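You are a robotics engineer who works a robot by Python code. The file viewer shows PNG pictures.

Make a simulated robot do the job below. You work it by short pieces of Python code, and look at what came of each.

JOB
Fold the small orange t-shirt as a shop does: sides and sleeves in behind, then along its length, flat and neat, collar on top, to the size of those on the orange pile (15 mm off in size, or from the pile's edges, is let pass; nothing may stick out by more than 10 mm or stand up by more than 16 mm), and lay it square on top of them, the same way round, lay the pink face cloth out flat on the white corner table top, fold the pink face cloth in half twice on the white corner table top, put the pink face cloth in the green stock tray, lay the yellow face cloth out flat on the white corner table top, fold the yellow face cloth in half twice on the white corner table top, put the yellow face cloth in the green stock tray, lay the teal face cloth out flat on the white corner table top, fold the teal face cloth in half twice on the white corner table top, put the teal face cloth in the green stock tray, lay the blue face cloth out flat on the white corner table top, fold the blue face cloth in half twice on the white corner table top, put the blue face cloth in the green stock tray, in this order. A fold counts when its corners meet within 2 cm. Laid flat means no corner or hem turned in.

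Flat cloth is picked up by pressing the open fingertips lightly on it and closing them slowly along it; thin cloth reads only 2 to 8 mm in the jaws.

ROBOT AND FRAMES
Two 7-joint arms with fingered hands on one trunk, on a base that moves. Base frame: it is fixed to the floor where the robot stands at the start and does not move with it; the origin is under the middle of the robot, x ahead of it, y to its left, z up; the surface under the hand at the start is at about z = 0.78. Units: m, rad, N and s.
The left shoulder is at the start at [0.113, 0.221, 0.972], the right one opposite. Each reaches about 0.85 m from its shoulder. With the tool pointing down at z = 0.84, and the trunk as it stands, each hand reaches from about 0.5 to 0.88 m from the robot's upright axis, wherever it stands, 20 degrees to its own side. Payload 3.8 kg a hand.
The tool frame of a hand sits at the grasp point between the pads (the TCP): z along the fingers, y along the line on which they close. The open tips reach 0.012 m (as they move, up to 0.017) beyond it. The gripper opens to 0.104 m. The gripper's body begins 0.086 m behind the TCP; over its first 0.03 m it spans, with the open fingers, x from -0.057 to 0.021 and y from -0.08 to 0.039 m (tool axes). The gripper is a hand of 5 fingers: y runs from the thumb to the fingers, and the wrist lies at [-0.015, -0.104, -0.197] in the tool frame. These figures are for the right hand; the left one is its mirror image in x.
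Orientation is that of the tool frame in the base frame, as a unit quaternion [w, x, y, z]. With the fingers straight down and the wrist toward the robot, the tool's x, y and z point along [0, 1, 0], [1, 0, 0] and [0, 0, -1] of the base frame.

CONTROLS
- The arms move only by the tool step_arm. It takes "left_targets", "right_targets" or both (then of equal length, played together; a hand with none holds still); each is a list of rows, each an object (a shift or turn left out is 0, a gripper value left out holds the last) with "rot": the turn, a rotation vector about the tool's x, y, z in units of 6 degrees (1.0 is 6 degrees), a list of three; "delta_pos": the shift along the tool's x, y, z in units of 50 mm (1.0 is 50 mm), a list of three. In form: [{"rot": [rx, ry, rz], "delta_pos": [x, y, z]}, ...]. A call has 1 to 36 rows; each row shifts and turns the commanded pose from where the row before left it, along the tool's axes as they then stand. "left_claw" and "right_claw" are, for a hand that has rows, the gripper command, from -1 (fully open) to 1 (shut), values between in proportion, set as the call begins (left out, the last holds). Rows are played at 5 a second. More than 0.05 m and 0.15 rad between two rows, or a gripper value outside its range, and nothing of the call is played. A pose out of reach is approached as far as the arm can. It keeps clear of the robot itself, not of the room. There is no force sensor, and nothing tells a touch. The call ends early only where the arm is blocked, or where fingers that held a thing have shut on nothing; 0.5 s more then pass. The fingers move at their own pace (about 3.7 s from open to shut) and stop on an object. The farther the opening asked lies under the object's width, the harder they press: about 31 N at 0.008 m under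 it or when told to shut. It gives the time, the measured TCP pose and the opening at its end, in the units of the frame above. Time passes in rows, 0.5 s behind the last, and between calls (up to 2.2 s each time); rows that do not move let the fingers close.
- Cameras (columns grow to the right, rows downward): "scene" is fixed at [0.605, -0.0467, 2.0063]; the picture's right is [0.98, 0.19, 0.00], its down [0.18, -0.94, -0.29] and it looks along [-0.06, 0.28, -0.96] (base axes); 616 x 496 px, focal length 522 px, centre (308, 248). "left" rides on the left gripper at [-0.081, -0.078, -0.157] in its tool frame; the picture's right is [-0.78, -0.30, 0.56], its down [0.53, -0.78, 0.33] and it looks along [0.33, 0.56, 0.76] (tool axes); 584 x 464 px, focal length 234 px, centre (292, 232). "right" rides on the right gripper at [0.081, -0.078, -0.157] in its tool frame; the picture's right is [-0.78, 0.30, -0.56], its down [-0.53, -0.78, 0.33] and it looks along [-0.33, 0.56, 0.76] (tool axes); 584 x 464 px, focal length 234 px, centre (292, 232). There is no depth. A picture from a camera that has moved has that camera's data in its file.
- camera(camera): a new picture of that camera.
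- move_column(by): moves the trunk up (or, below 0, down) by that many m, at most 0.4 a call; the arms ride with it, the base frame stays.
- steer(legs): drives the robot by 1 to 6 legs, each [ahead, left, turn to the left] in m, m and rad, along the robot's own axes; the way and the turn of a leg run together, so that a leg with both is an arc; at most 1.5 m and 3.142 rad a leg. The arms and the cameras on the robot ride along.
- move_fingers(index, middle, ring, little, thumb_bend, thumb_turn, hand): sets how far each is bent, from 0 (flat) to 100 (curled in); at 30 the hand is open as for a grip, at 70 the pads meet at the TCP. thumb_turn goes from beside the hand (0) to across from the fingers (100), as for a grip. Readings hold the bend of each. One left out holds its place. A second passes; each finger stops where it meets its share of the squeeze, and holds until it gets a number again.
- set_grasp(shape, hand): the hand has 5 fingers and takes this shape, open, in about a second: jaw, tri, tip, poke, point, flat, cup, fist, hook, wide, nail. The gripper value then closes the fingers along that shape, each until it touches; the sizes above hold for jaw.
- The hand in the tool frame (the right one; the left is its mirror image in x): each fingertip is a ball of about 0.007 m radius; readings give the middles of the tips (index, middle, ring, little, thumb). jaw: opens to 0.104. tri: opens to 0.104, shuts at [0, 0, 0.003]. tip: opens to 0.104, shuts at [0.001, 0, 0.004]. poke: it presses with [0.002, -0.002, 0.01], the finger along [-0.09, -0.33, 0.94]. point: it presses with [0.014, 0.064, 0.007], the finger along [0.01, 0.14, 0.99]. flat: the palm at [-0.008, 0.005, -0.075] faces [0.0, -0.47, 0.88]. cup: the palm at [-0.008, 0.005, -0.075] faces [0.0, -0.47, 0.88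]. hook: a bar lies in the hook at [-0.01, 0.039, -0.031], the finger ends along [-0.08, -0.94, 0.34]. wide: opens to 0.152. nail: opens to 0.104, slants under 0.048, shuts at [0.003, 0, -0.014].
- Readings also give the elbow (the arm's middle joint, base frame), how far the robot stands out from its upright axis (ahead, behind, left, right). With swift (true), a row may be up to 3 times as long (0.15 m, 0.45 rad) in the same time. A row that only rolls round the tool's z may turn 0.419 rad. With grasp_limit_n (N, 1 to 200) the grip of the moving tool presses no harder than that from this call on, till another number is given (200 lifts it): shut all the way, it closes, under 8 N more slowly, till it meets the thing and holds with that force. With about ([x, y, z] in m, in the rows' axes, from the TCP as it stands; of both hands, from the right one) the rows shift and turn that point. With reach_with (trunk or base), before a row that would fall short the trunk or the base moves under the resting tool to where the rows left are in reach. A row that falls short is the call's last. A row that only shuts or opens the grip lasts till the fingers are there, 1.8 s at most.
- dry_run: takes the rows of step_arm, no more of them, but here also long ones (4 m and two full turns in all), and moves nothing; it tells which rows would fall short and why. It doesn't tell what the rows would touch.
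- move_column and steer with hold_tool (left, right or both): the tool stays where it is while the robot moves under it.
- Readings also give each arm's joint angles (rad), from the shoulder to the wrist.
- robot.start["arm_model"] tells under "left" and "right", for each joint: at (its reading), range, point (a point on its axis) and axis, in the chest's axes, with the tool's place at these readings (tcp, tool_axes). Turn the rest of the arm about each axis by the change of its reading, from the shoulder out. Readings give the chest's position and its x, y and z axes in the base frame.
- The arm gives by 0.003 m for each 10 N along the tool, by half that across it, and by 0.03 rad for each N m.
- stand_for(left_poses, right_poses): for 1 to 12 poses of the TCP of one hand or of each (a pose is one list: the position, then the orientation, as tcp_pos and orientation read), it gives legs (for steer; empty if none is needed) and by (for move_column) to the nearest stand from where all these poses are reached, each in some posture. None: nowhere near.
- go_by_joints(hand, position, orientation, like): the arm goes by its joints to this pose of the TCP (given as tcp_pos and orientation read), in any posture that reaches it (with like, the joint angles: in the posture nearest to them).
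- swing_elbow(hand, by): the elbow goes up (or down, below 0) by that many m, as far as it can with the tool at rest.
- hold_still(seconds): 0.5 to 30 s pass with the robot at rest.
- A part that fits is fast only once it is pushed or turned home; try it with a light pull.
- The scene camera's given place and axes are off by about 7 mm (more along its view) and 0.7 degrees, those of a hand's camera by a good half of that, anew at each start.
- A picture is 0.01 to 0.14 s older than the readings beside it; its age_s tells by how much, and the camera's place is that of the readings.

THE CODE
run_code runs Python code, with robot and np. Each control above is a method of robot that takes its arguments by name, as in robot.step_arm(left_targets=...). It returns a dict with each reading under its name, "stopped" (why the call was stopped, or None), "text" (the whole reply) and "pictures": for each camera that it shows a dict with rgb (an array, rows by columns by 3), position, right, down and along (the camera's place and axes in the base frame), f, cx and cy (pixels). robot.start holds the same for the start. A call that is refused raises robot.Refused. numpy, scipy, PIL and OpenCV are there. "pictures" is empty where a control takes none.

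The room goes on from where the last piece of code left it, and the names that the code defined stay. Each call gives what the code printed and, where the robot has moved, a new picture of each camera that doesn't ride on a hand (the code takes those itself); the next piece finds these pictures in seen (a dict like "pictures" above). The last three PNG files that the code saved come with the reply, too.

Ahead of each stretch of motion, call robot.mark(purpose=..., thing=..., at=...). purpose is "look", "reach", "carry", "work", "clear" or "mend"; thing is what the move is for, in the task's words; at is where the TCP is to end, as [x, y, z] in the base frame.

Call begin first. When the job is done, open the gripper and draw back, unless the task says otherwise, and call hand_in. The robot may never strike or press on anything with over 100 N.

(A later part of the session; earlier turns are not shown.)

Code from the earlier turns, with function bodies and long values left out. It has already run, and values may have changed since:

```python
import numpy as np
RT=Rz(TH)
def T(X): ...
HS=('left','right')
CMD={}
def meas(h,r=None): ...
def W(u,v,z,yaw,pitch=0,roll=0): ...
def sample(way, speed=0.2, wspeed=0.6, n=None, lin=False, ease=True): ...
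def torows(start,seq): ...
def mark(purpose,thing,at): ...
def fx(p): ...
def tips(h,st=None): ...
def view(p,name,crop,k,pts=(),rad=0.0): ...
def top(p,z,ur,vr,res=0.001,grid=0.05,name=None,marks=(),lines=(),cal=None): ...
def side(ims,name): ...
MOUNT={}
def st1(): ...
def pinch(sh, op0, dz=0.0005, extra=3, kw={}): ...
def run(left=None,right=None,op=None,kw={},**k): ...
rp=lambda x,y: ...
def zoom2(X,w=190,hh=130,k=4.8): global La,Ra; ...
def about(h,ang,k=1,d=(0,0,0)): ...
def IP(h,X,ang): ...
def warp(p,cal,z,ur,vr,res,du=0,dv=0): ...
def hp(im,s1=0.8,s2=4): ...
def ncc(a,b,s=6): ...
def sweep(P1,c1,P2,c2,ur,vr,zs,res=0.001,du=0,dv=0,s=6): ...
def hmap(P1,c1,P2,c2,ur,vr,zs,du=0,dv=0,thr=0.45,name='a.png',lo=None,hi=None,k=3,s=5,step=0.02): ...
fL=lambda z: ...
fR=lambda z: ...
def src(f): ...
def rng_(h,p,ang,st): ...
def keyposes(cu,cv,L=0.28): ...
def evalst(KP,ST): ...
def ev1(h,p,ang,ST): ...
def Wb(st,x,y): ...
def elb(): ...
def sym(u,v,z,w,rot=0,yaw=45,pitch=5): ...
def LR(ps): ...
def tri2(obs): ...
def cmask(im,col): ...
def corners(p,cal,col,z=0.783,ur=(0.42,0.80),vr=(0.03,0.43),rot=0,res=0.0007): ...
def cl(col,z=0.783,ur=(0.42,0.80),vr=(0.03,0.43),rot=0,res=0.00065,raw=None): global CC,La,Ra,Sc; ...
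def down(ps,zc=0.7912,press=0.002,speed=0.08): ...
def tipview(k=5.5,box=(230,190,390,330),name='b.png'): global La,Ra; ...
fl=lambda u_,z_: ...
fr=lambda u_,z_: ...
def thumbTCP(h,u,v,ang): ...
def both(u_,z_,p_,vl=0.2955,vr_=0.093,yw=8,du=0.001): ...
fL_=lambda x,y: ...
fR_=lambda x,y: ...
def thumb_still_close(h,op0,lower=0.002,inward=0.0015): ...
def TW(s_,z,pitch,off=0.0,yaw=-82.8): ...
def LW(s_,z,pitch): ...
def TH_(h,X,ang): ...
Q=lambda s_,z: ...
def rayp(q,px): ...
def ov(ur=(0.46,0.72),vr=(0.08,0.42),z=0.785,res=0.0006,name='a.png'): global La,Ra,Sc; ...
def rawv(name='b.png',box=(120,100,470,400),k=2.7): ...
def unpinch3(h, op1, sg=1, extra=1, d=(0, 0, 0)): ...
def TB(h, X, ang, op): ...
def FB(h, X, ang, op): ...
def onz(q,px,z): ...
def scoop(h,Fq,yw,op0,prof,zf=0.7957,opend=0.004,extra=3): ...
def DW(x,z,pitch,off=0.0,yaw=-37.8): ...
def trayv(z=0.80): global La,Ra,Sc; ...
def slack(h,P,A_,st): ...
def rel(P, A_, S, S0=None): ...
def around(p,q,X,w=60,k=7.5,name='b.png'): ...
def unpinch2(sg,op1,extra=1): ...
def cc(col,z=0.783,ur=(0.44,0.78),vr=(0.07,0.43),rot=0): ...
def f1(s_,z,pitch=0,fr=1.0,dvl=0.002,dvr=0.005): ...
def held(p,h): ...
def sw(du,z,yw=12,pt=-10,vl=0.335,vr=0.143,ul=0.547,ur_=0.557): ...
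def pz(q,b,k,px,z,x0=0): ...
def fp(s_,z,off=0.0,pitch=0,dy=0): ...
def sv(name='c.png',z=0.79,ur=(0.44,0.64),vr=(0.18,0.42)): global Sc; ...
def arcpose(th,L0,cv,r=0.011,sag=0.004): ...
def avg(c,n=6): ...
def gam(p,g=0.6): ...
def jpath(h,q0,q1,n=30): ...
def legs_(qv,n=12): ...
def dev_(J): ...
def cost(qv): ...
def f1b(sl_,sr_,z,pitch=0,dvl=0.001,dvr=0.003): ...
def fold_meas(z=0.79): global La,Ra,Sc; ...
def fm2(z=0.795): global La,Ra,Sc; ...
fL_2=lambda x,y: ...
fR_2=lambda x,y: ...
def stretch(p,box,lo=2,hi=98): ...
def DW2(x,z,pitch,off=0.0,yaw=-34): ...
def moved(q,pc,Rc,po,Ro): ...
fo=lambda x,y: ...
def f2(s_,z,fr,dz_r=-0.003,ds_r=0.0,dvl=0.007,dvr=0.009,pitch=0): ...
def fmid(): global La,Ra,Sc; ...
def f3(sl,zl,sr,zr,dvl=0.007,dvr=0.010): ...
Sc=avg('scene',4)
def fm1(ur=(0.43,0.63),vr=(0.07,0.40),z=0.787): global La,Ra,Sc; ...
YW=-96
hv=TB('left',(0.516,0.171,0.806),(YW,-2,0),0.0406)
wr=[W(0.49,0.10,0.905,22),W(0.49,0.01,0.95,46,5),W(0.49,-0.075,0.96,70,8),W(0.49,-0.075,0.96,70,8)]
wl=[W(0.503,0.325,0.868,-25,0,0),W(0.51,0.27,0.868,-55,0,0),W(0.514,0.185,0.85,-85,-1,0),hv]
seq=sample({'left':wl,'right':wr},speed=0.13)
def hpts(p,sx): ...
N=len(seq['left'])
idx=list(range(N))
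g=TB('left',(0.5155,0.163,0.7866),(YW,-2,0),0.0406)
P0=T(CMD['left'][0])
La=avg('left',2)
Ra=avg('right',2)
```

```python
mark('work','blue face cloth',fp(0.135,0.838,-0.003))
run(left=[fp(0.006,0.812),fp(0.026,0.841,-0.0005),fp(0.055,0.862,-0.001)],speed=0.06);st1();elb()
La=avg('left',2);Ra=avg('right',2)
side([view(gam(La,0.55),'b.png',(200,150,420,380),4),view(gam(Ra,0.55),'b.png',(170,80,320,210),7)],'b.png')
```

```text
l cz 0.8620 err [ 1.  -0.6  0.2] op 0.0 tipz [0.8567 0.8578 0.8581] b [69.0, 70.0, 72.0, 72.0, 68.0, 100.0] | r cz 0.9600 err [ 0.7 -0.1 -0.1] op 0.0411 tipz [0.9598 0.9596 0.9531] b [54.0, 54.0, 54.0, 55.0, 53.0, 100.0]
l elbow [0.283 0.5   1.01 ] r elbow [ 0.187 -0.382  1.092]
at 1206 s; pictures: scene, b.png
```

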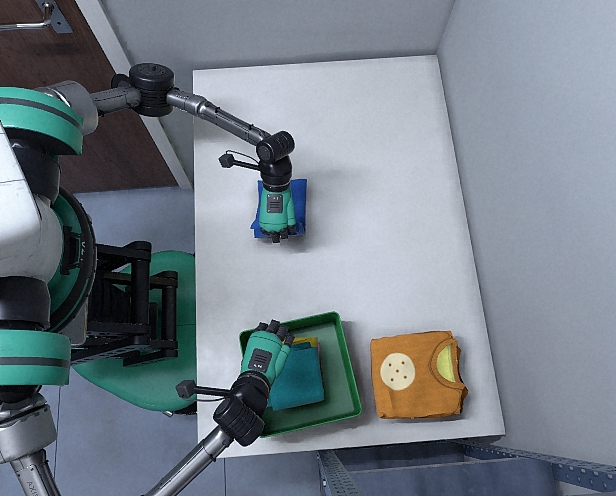

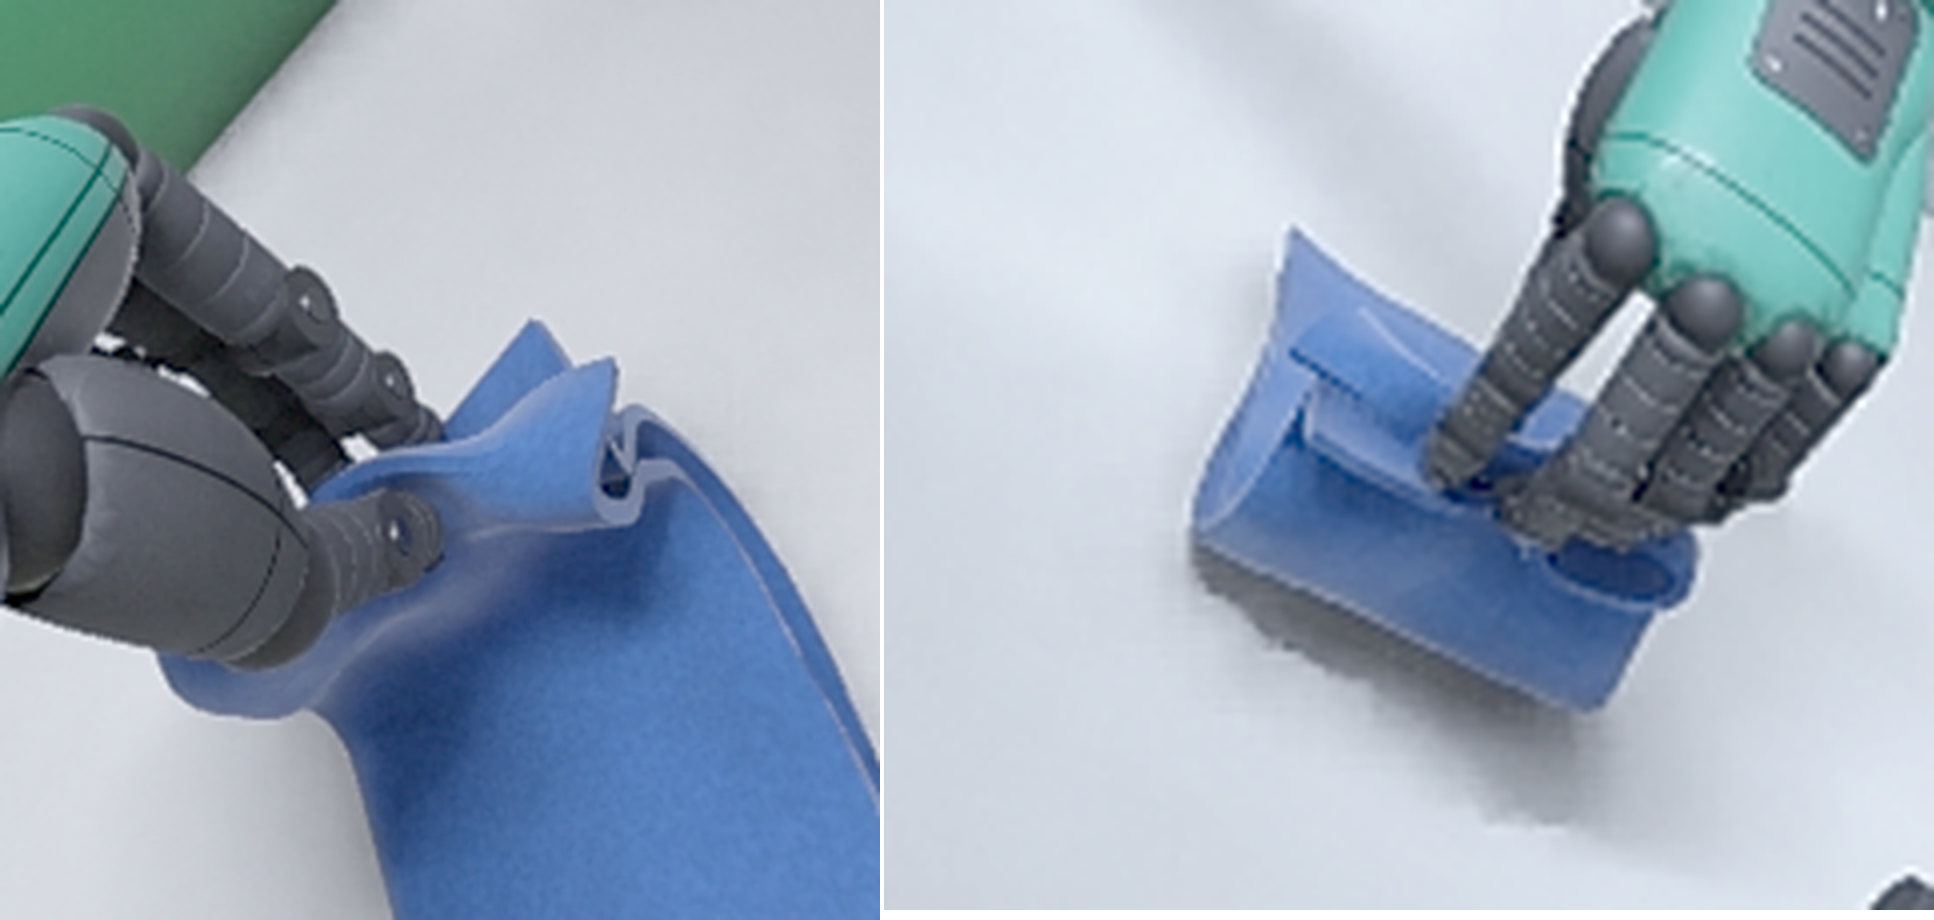

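```python
run(left=[fp(0.085,0.866,-0.002),fp(0.10,0.863,-0.0025),fp(0.119,0.851,-0.003)],speed=0.06);st1();elb()
def fm3(z=0.795):
    global Sc,La,Ra
    Sc=avg('scene',4);La=avg('left',2);Ra=avg('right',2)
    ur=(0.44,0.63);vr=(0.19,0.39)
    side([top(gam(La,0.7),z,ur,vr,res=0.00033,grid=0.01,cal=MOUNT['left']),top(gam(Ra,0.7),z,ur,vr,res=0.00033,grid=0.01,cal=MOUNT['right']),top(gam(Sc,0.7),z,ur,vr,res=0.00033,grid=0.01)],'a.png')
    side([view(gam(La,0.6),'b.png',(230,150,450,400),3.6),view(gam(Ra,0.6),'b.png',(190,85,310,195),8)],'b.png')
fm3(0.79)
```

```text
l cz 0.8510 err [ 1.  -0.1  0.6] op 0.0 tipz [0.8461 0.8472 0.8475] b [69.0, 70.0, 72.0, 72.0, 68.0, 100.0] | r cz 0.9600 err [ 0.7 -0.1 -0.1] op 0.0411 tipz [0.9598 0.9596 0.9531] b [54.0, 54.0, 54.0, 55.0, 53.0, 100.0]
l elbow [0.264 0.524 1.017] r elbow [ 0.187 -0.382  1.092]
at 1208 s; pictures: scene, a.png, b.png
```

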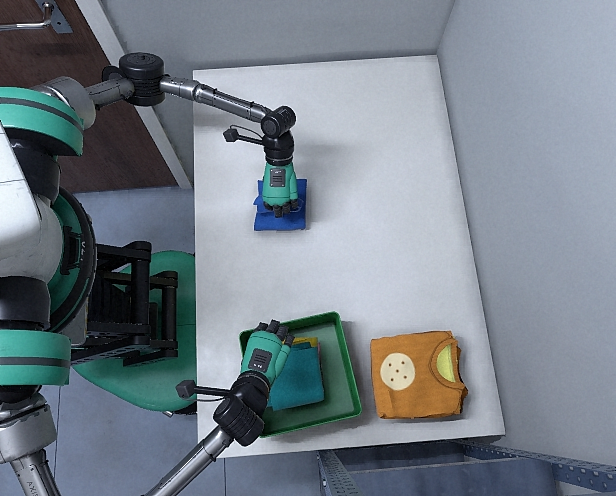

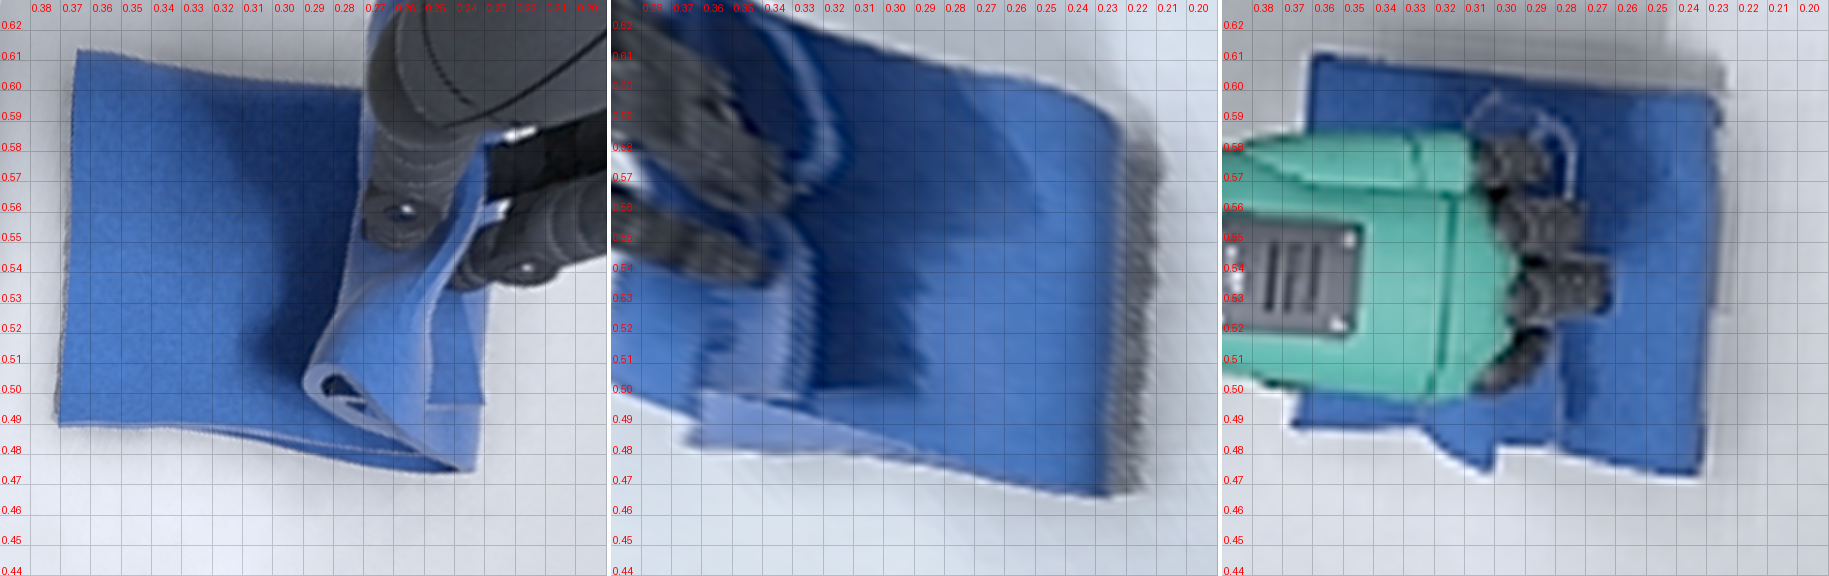

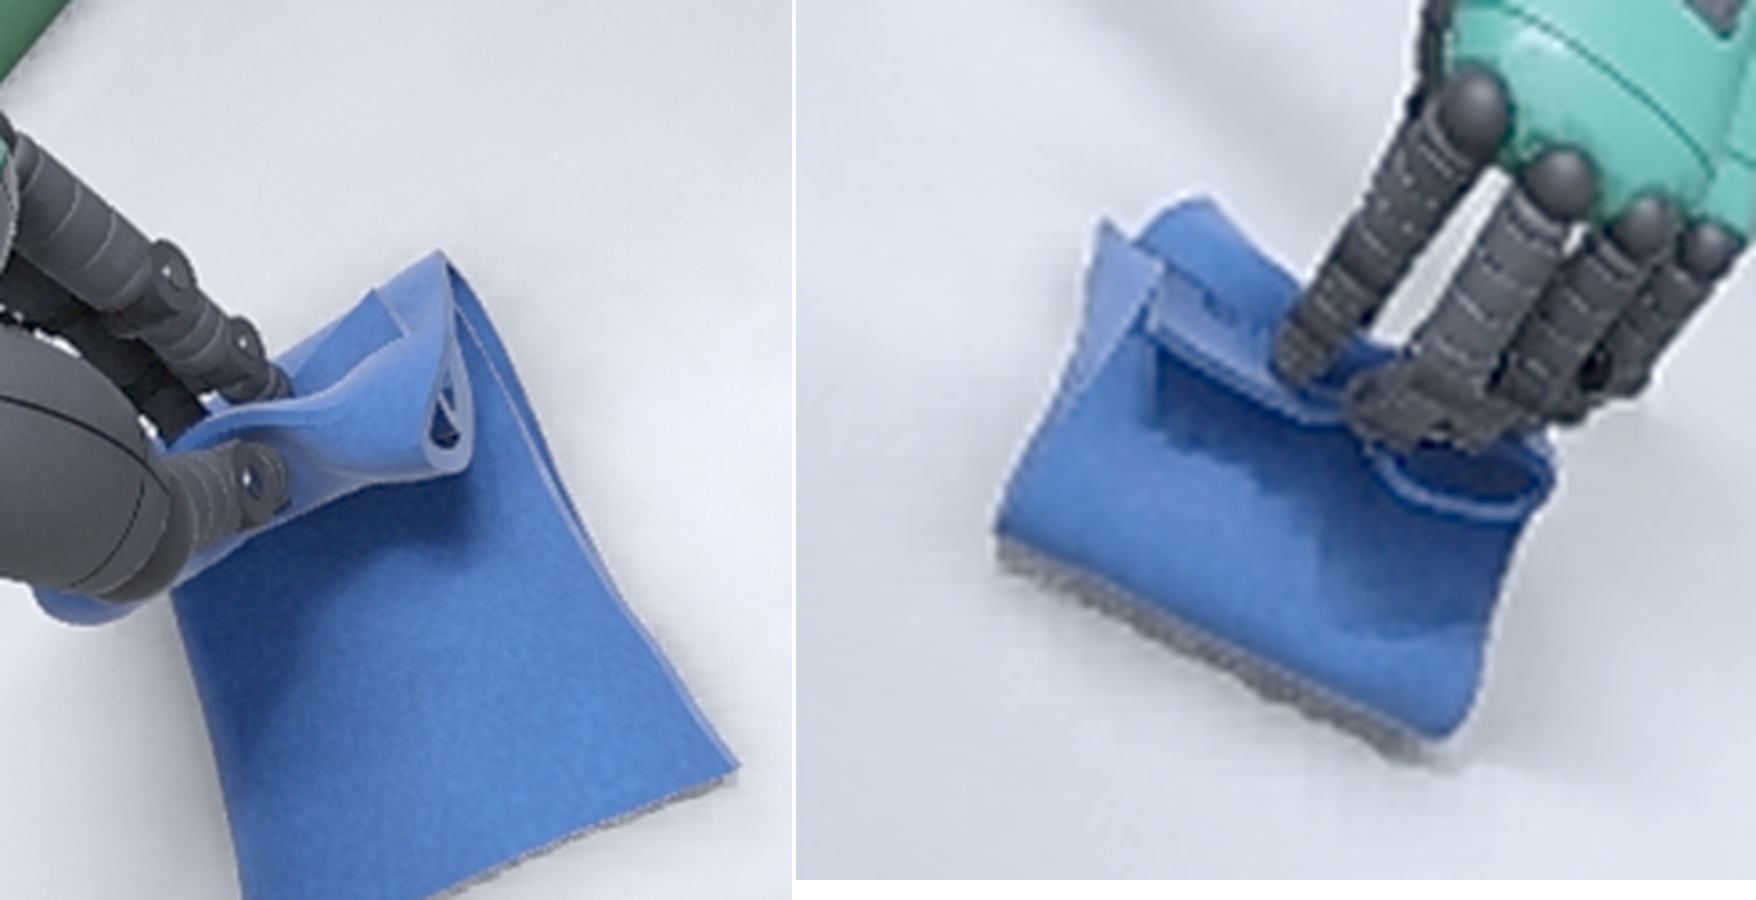

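```python
run(left=[fp(0.133,0.838,-0.003)],speed=0.04);st1();elb()
fm3(0.79)
```

```text
l cz 0.8380 err [ 1.1 -0.8  0.1] op 0.0 tipz [0.8326 0.8337 0.834 ] b [69.0, 70.0, 72.0, 72.0, 68.0, 100.0] | r cz 0.9600 err [ 0.7  0.  -0.1] op 0.0411 tipz [0.9598 0.9596 0.9531] b [54.0, 54.0, 54.0, 55.0, 53.0, 100.0]
l elbow [0.26  0.526 1.016] r elbow [ 0.187 -0.382  1.092]
at 1209 s; pictures: scene, a.png, b.png
```

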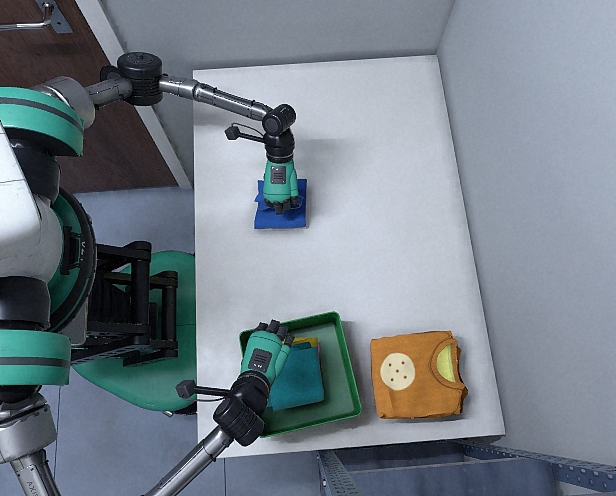

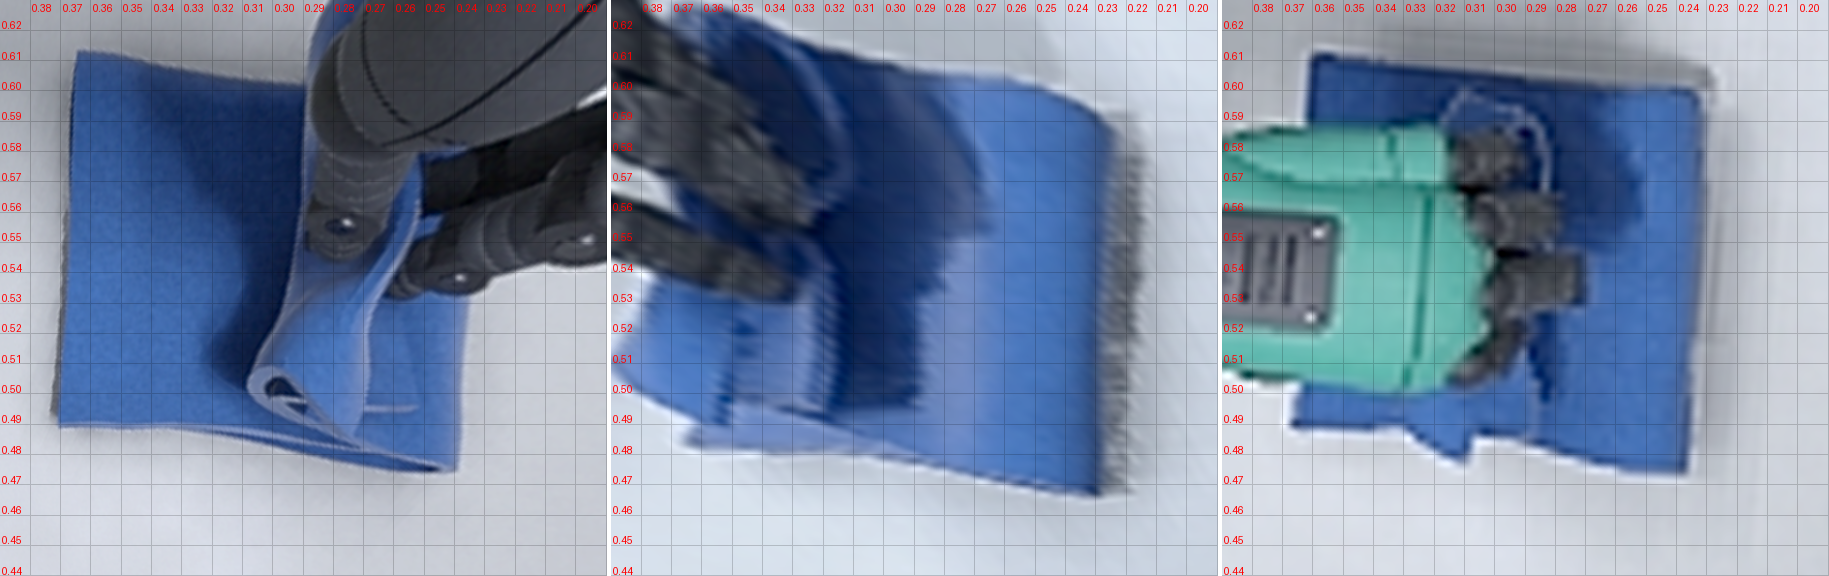

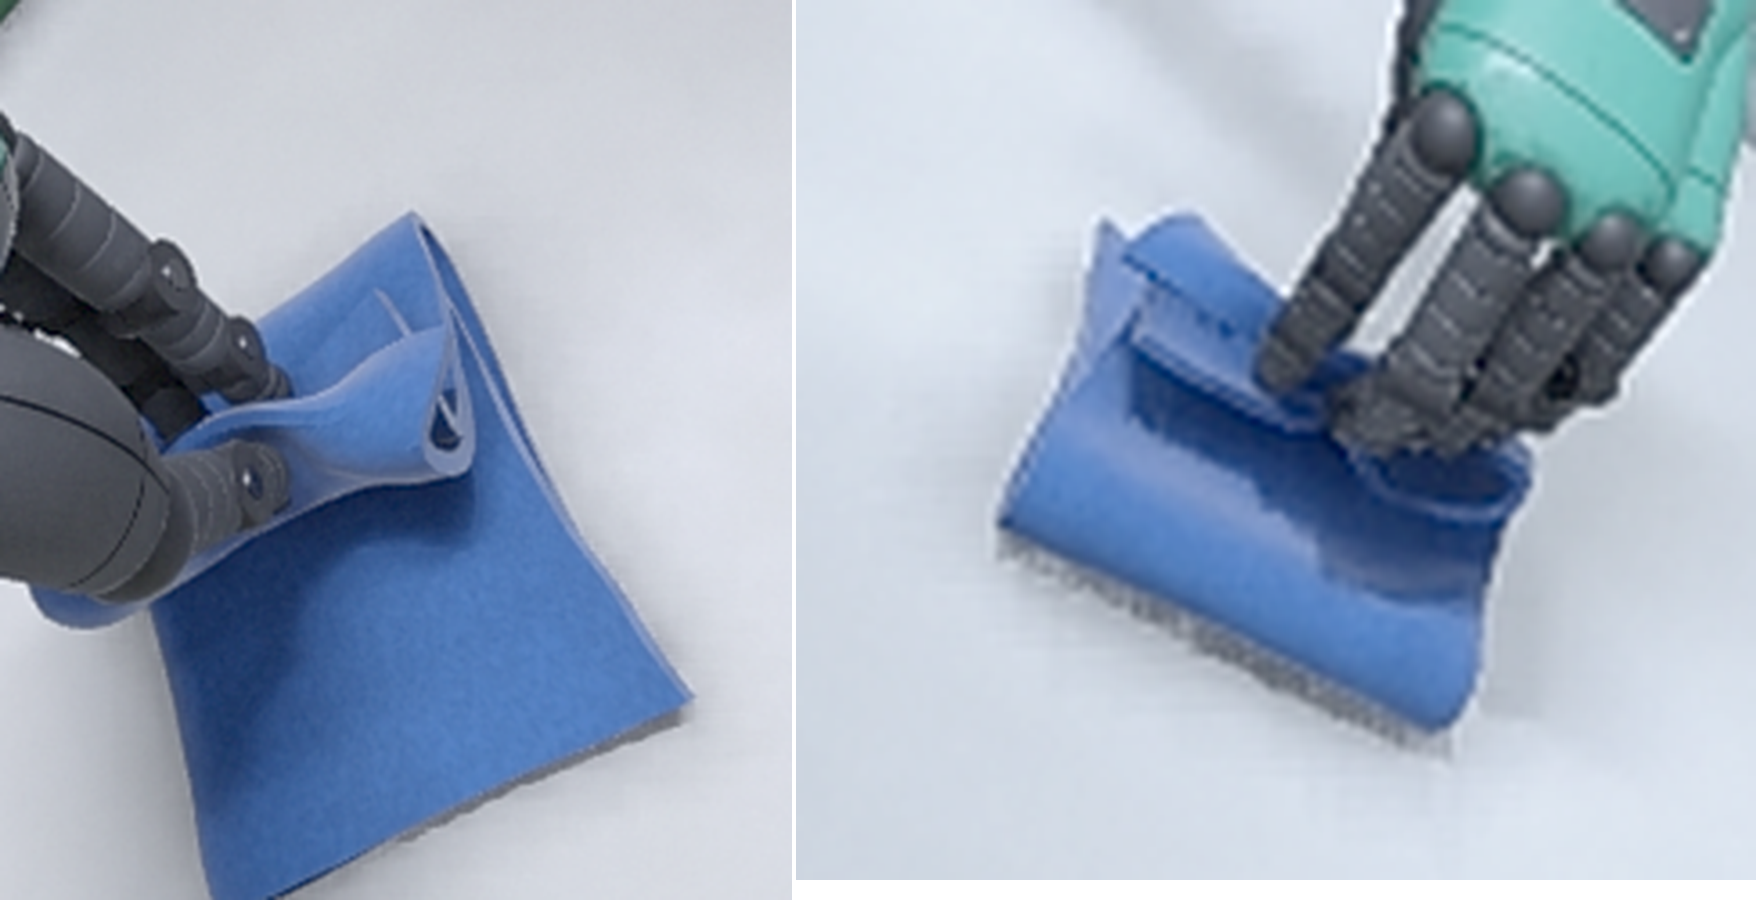

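```python
run(left=[fp(0.1415,0.822,-0.003)],speed=0.04);st1();elb()
fm3(0.79)
```

```text
l cz 0.8220 err [ 1.6 -0.5  0.6] op 0.0 tipz [0.8171 0.8182 0.8185] b [69.0, 70.0, 72.0, 72.0, 68.0, 100.0] | r cz 0.9600 err [ 0.7  0.  -0.1] op 0.0411 tipz [0.9598 0.9596 0.9531] b [54.0, 54.0, 54.0, 55.0, 53.0, 100.0]
l elbow [0.257 0.526 1.013] r elbow [ 0.187 -0.382  1.092]
at 1210 s; pictures: scene, a.png, b.png
```

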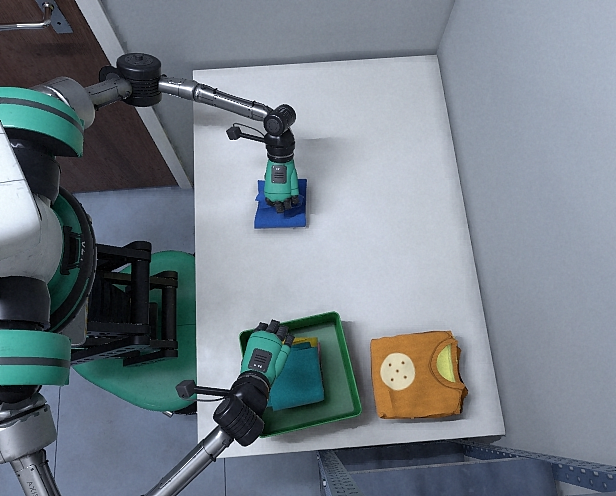

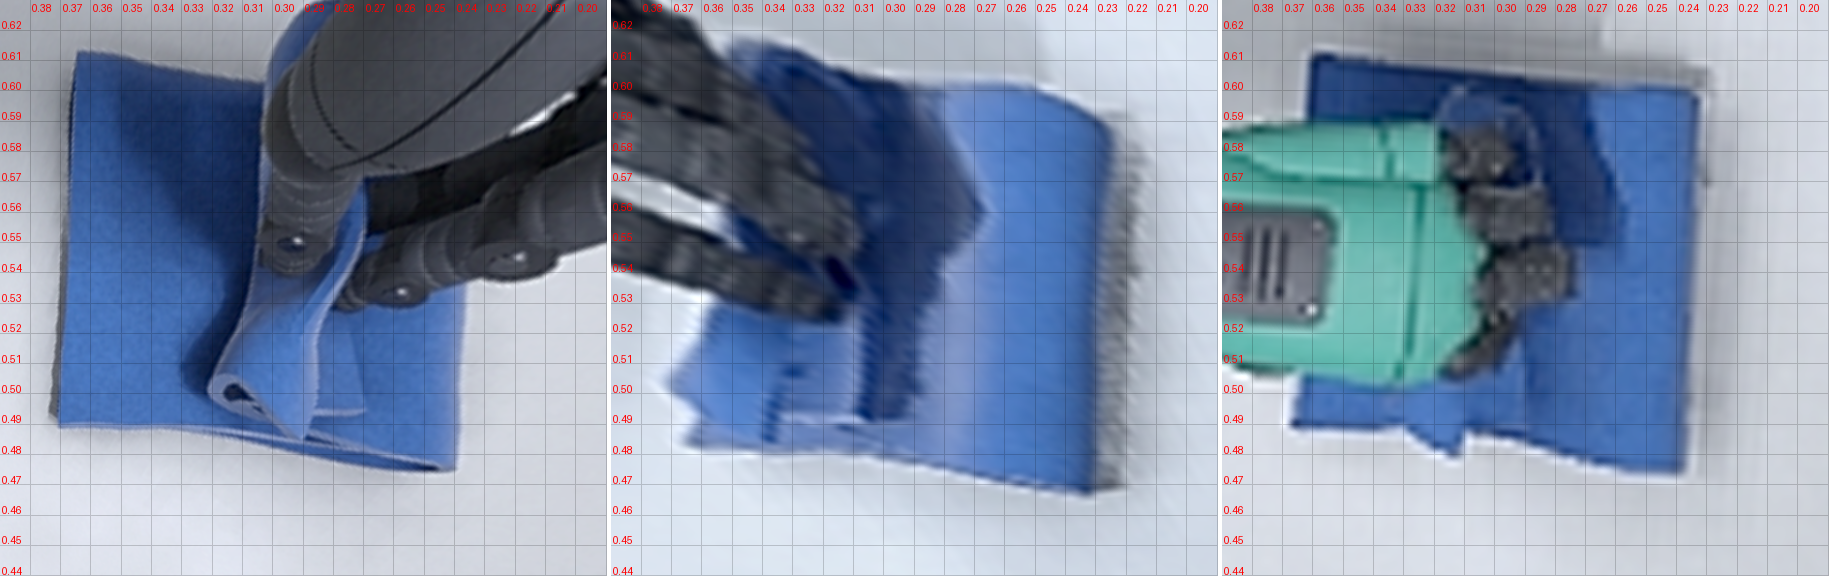

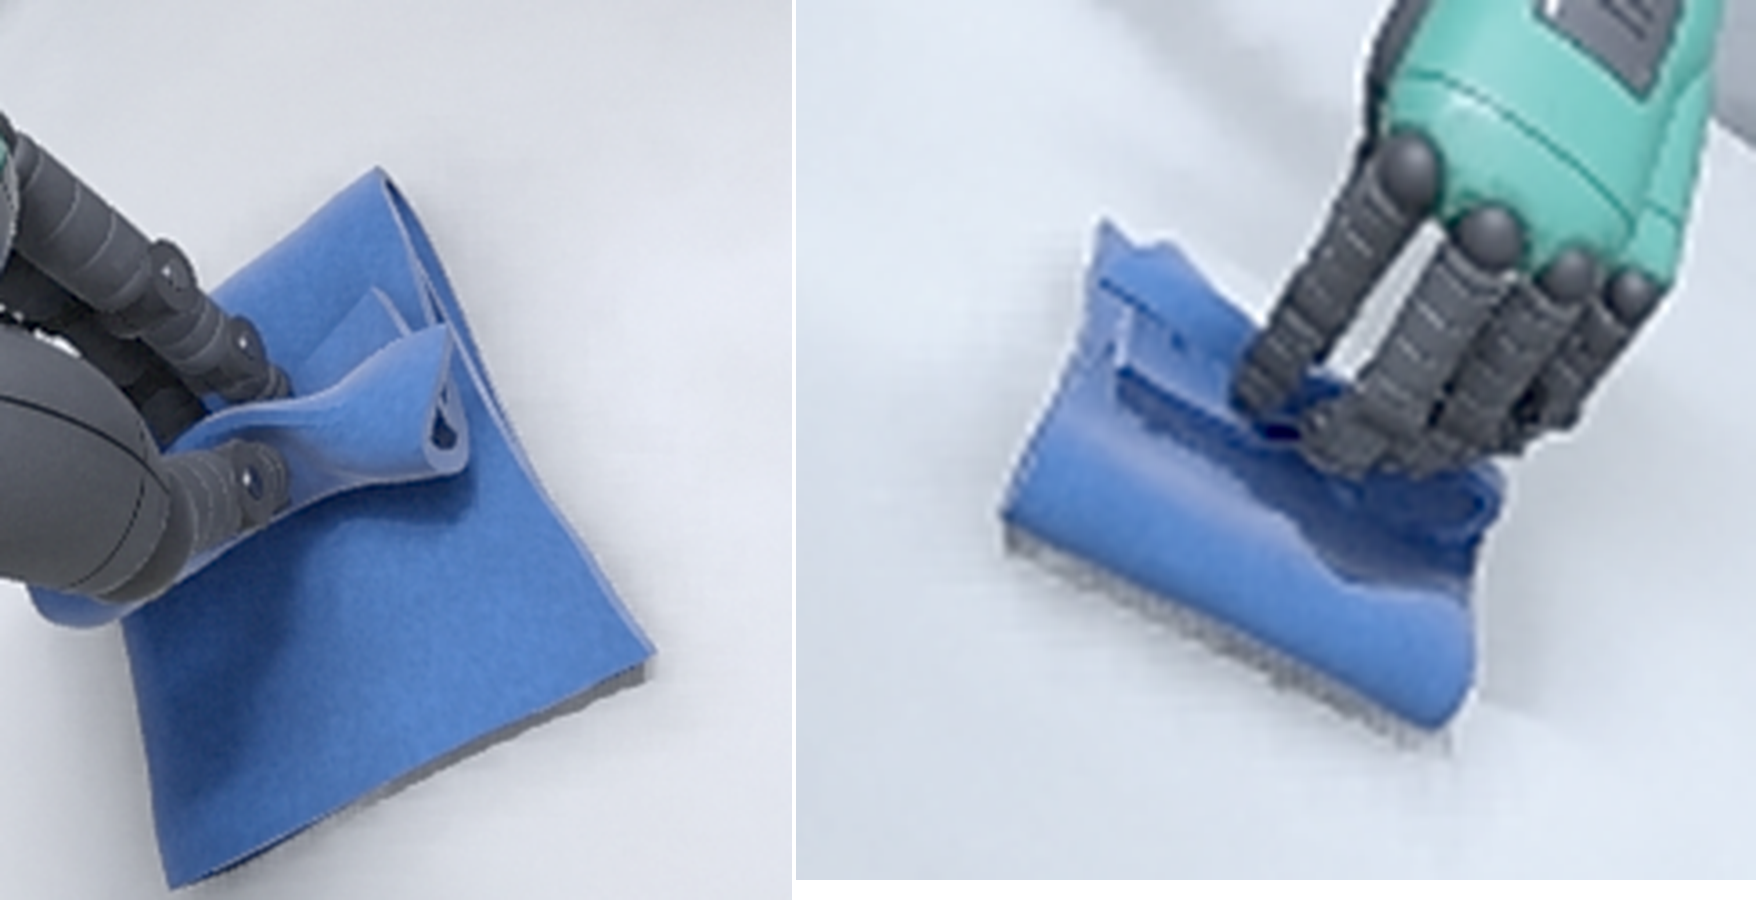

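```python
run(left=[fp(0.148,0.822,-0.003)],speed=0.03);st1();elb()
fm3(0.79)
```

```text
l cz 0.8220 err [ 1.6 -0.2  0.5] op 0.0 tipz [0.817  0.8181 0.8185] b [69.0, 70.0, 72.0, 72.0, 68.0, 100.0] | r cz 0.9600 err [ 0.7  0.  -0.1] op 0.0411 tipz [0.9598 0.9596 0.9531] b [54.0, 54.0, 54.0, 55.0, 53.0, 100.0]
l elbow [0.256 0.528 1.014] r elbow [ 0.187 -0.382  1.092]
at 1211 s; pictures: scene, a.png, b.png
```

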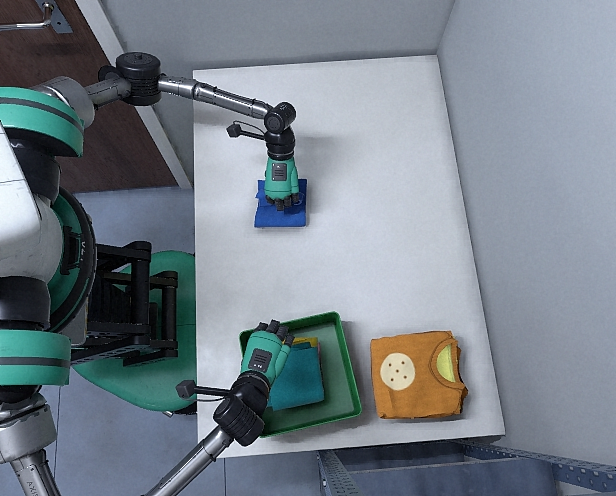

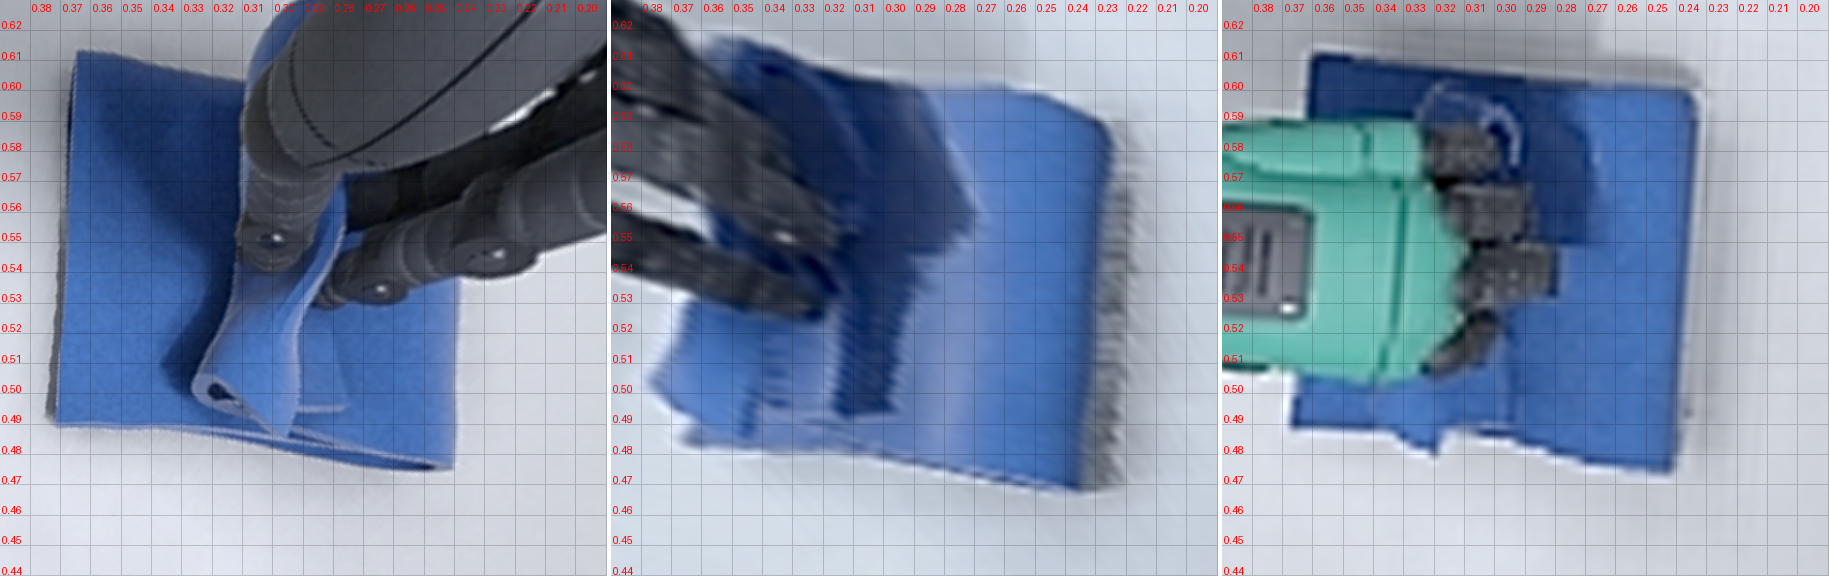

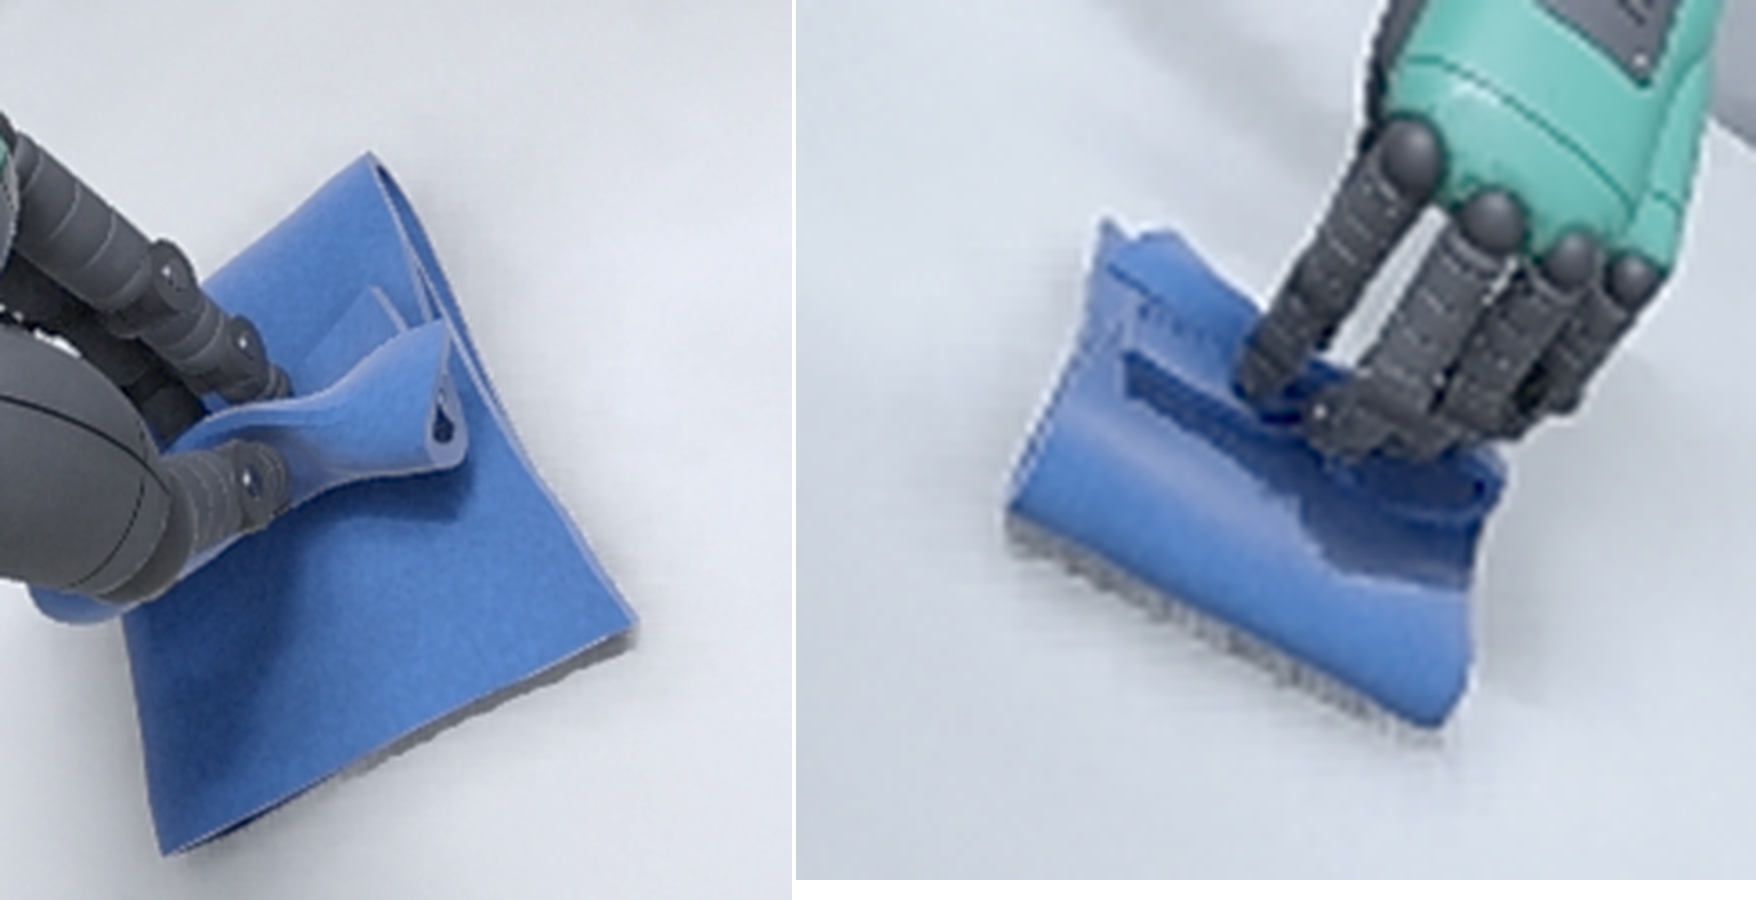

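```python
mark('clear','blue face cloth',fp(0.20,0.87,-0.003))
unpinch3('left',0.0406);st1()
La=avg('left',2);Ra=avg('right',2)
side([view(gam(La,0.6),'b.png',(230,150,450,400),3.6),view(gam(Ra,0.6),'b.png',(190,85,310,195),8)],'c.png')
pl=T(CMD['left'][0]);print(pl)
```

```text
l cz 0.8220 err [ 1.4 -0.2  0.7] op 0.0394 tipz [0.8191 0.8191 0.8197] b [54.0, 54.0, 55.0, 54.0, 55.0, 100.0] | r cz 0.9600 err [ 0.7 -0.1 -0.1] op 0.0411 tipz [0.9598 0.9596 0.9531] b [54.0, 54.0, 54.0, 55.0, 53.0, 100.0]
[0.53468618 0.31975066 0.822     ]
at 1213 s; pictures: scene, b.png, c.png
```

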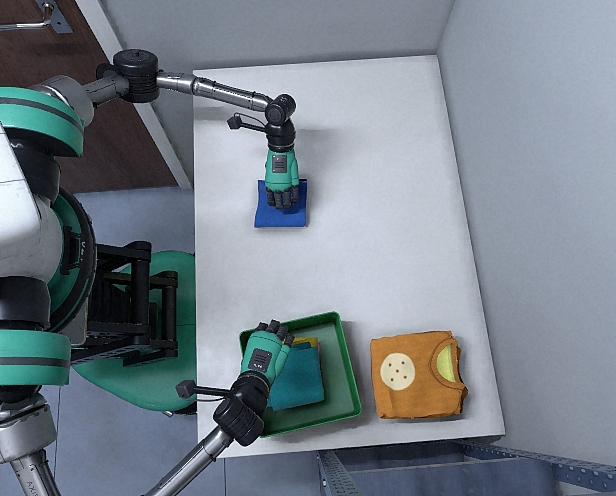

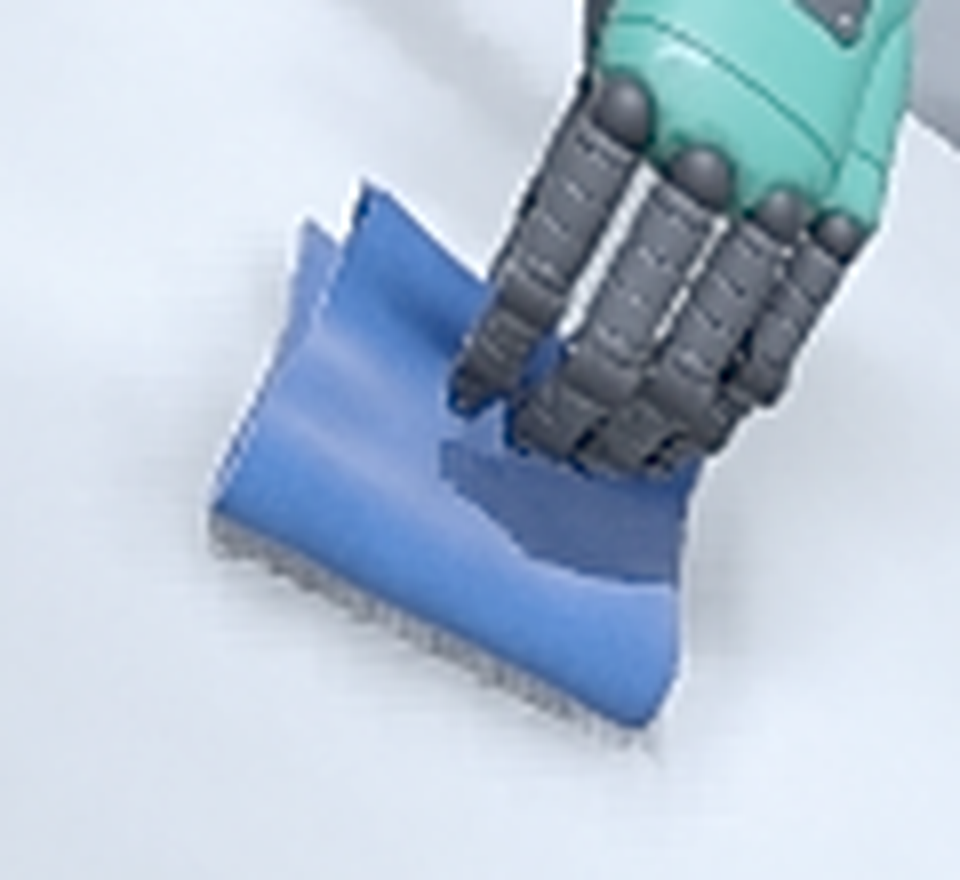

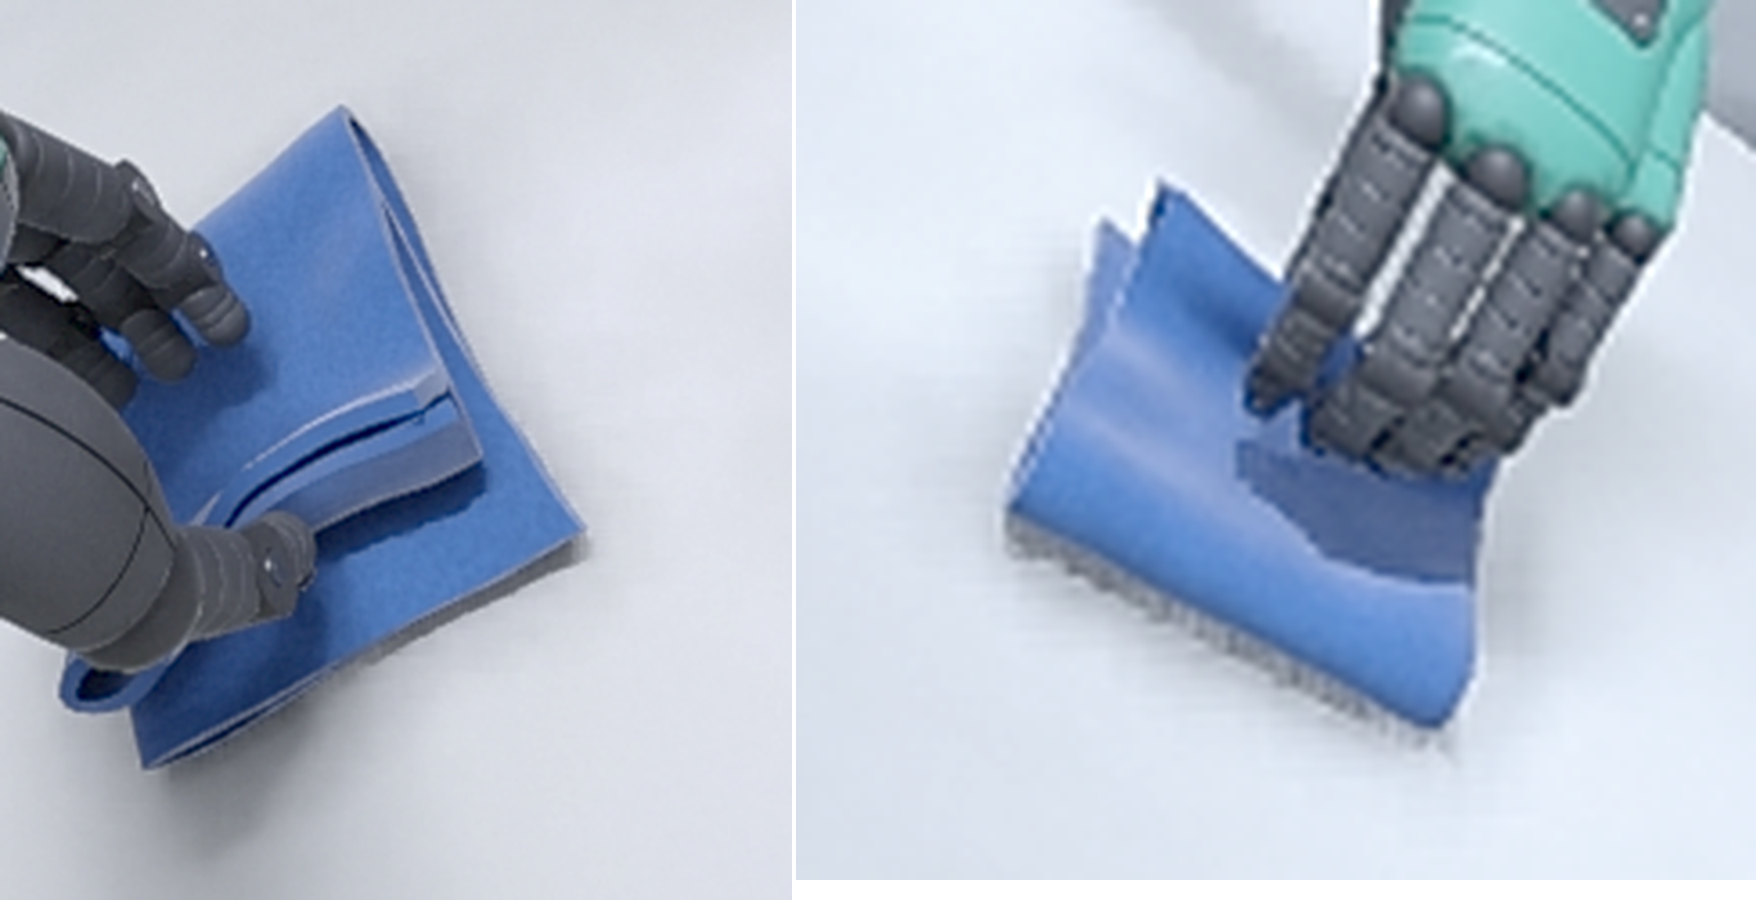

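```python
run(left=[fp(0.185,0.823,-0.003),fp(0.203,0.832,-0.003),fp(0.21,0.86,-0.003)],speed=0.05);st1();elb()
fm3(0.792)
```

```text
l cz 0.8600 err [ 1.4 -0.1  0.7] op 0.0394 tipz [0.8571 0.8571 0.8577] b [54.0, 54.0, 55.0, 54.0, 55.0, 100.0] | r cz 0.9600 err [ 0.7 -0.1 -0.1] op 0.0411 tipz [0.9598 0.9596 0.9531] b [54.0, 54.0, 54.0, 55.0, 53.0, 100.0]
l elbow [0.249 0.549 1.038] r elbow [ 0.187 -0.382  1.092]
at 1215 s; pictures: scene, a.png, b.png
```

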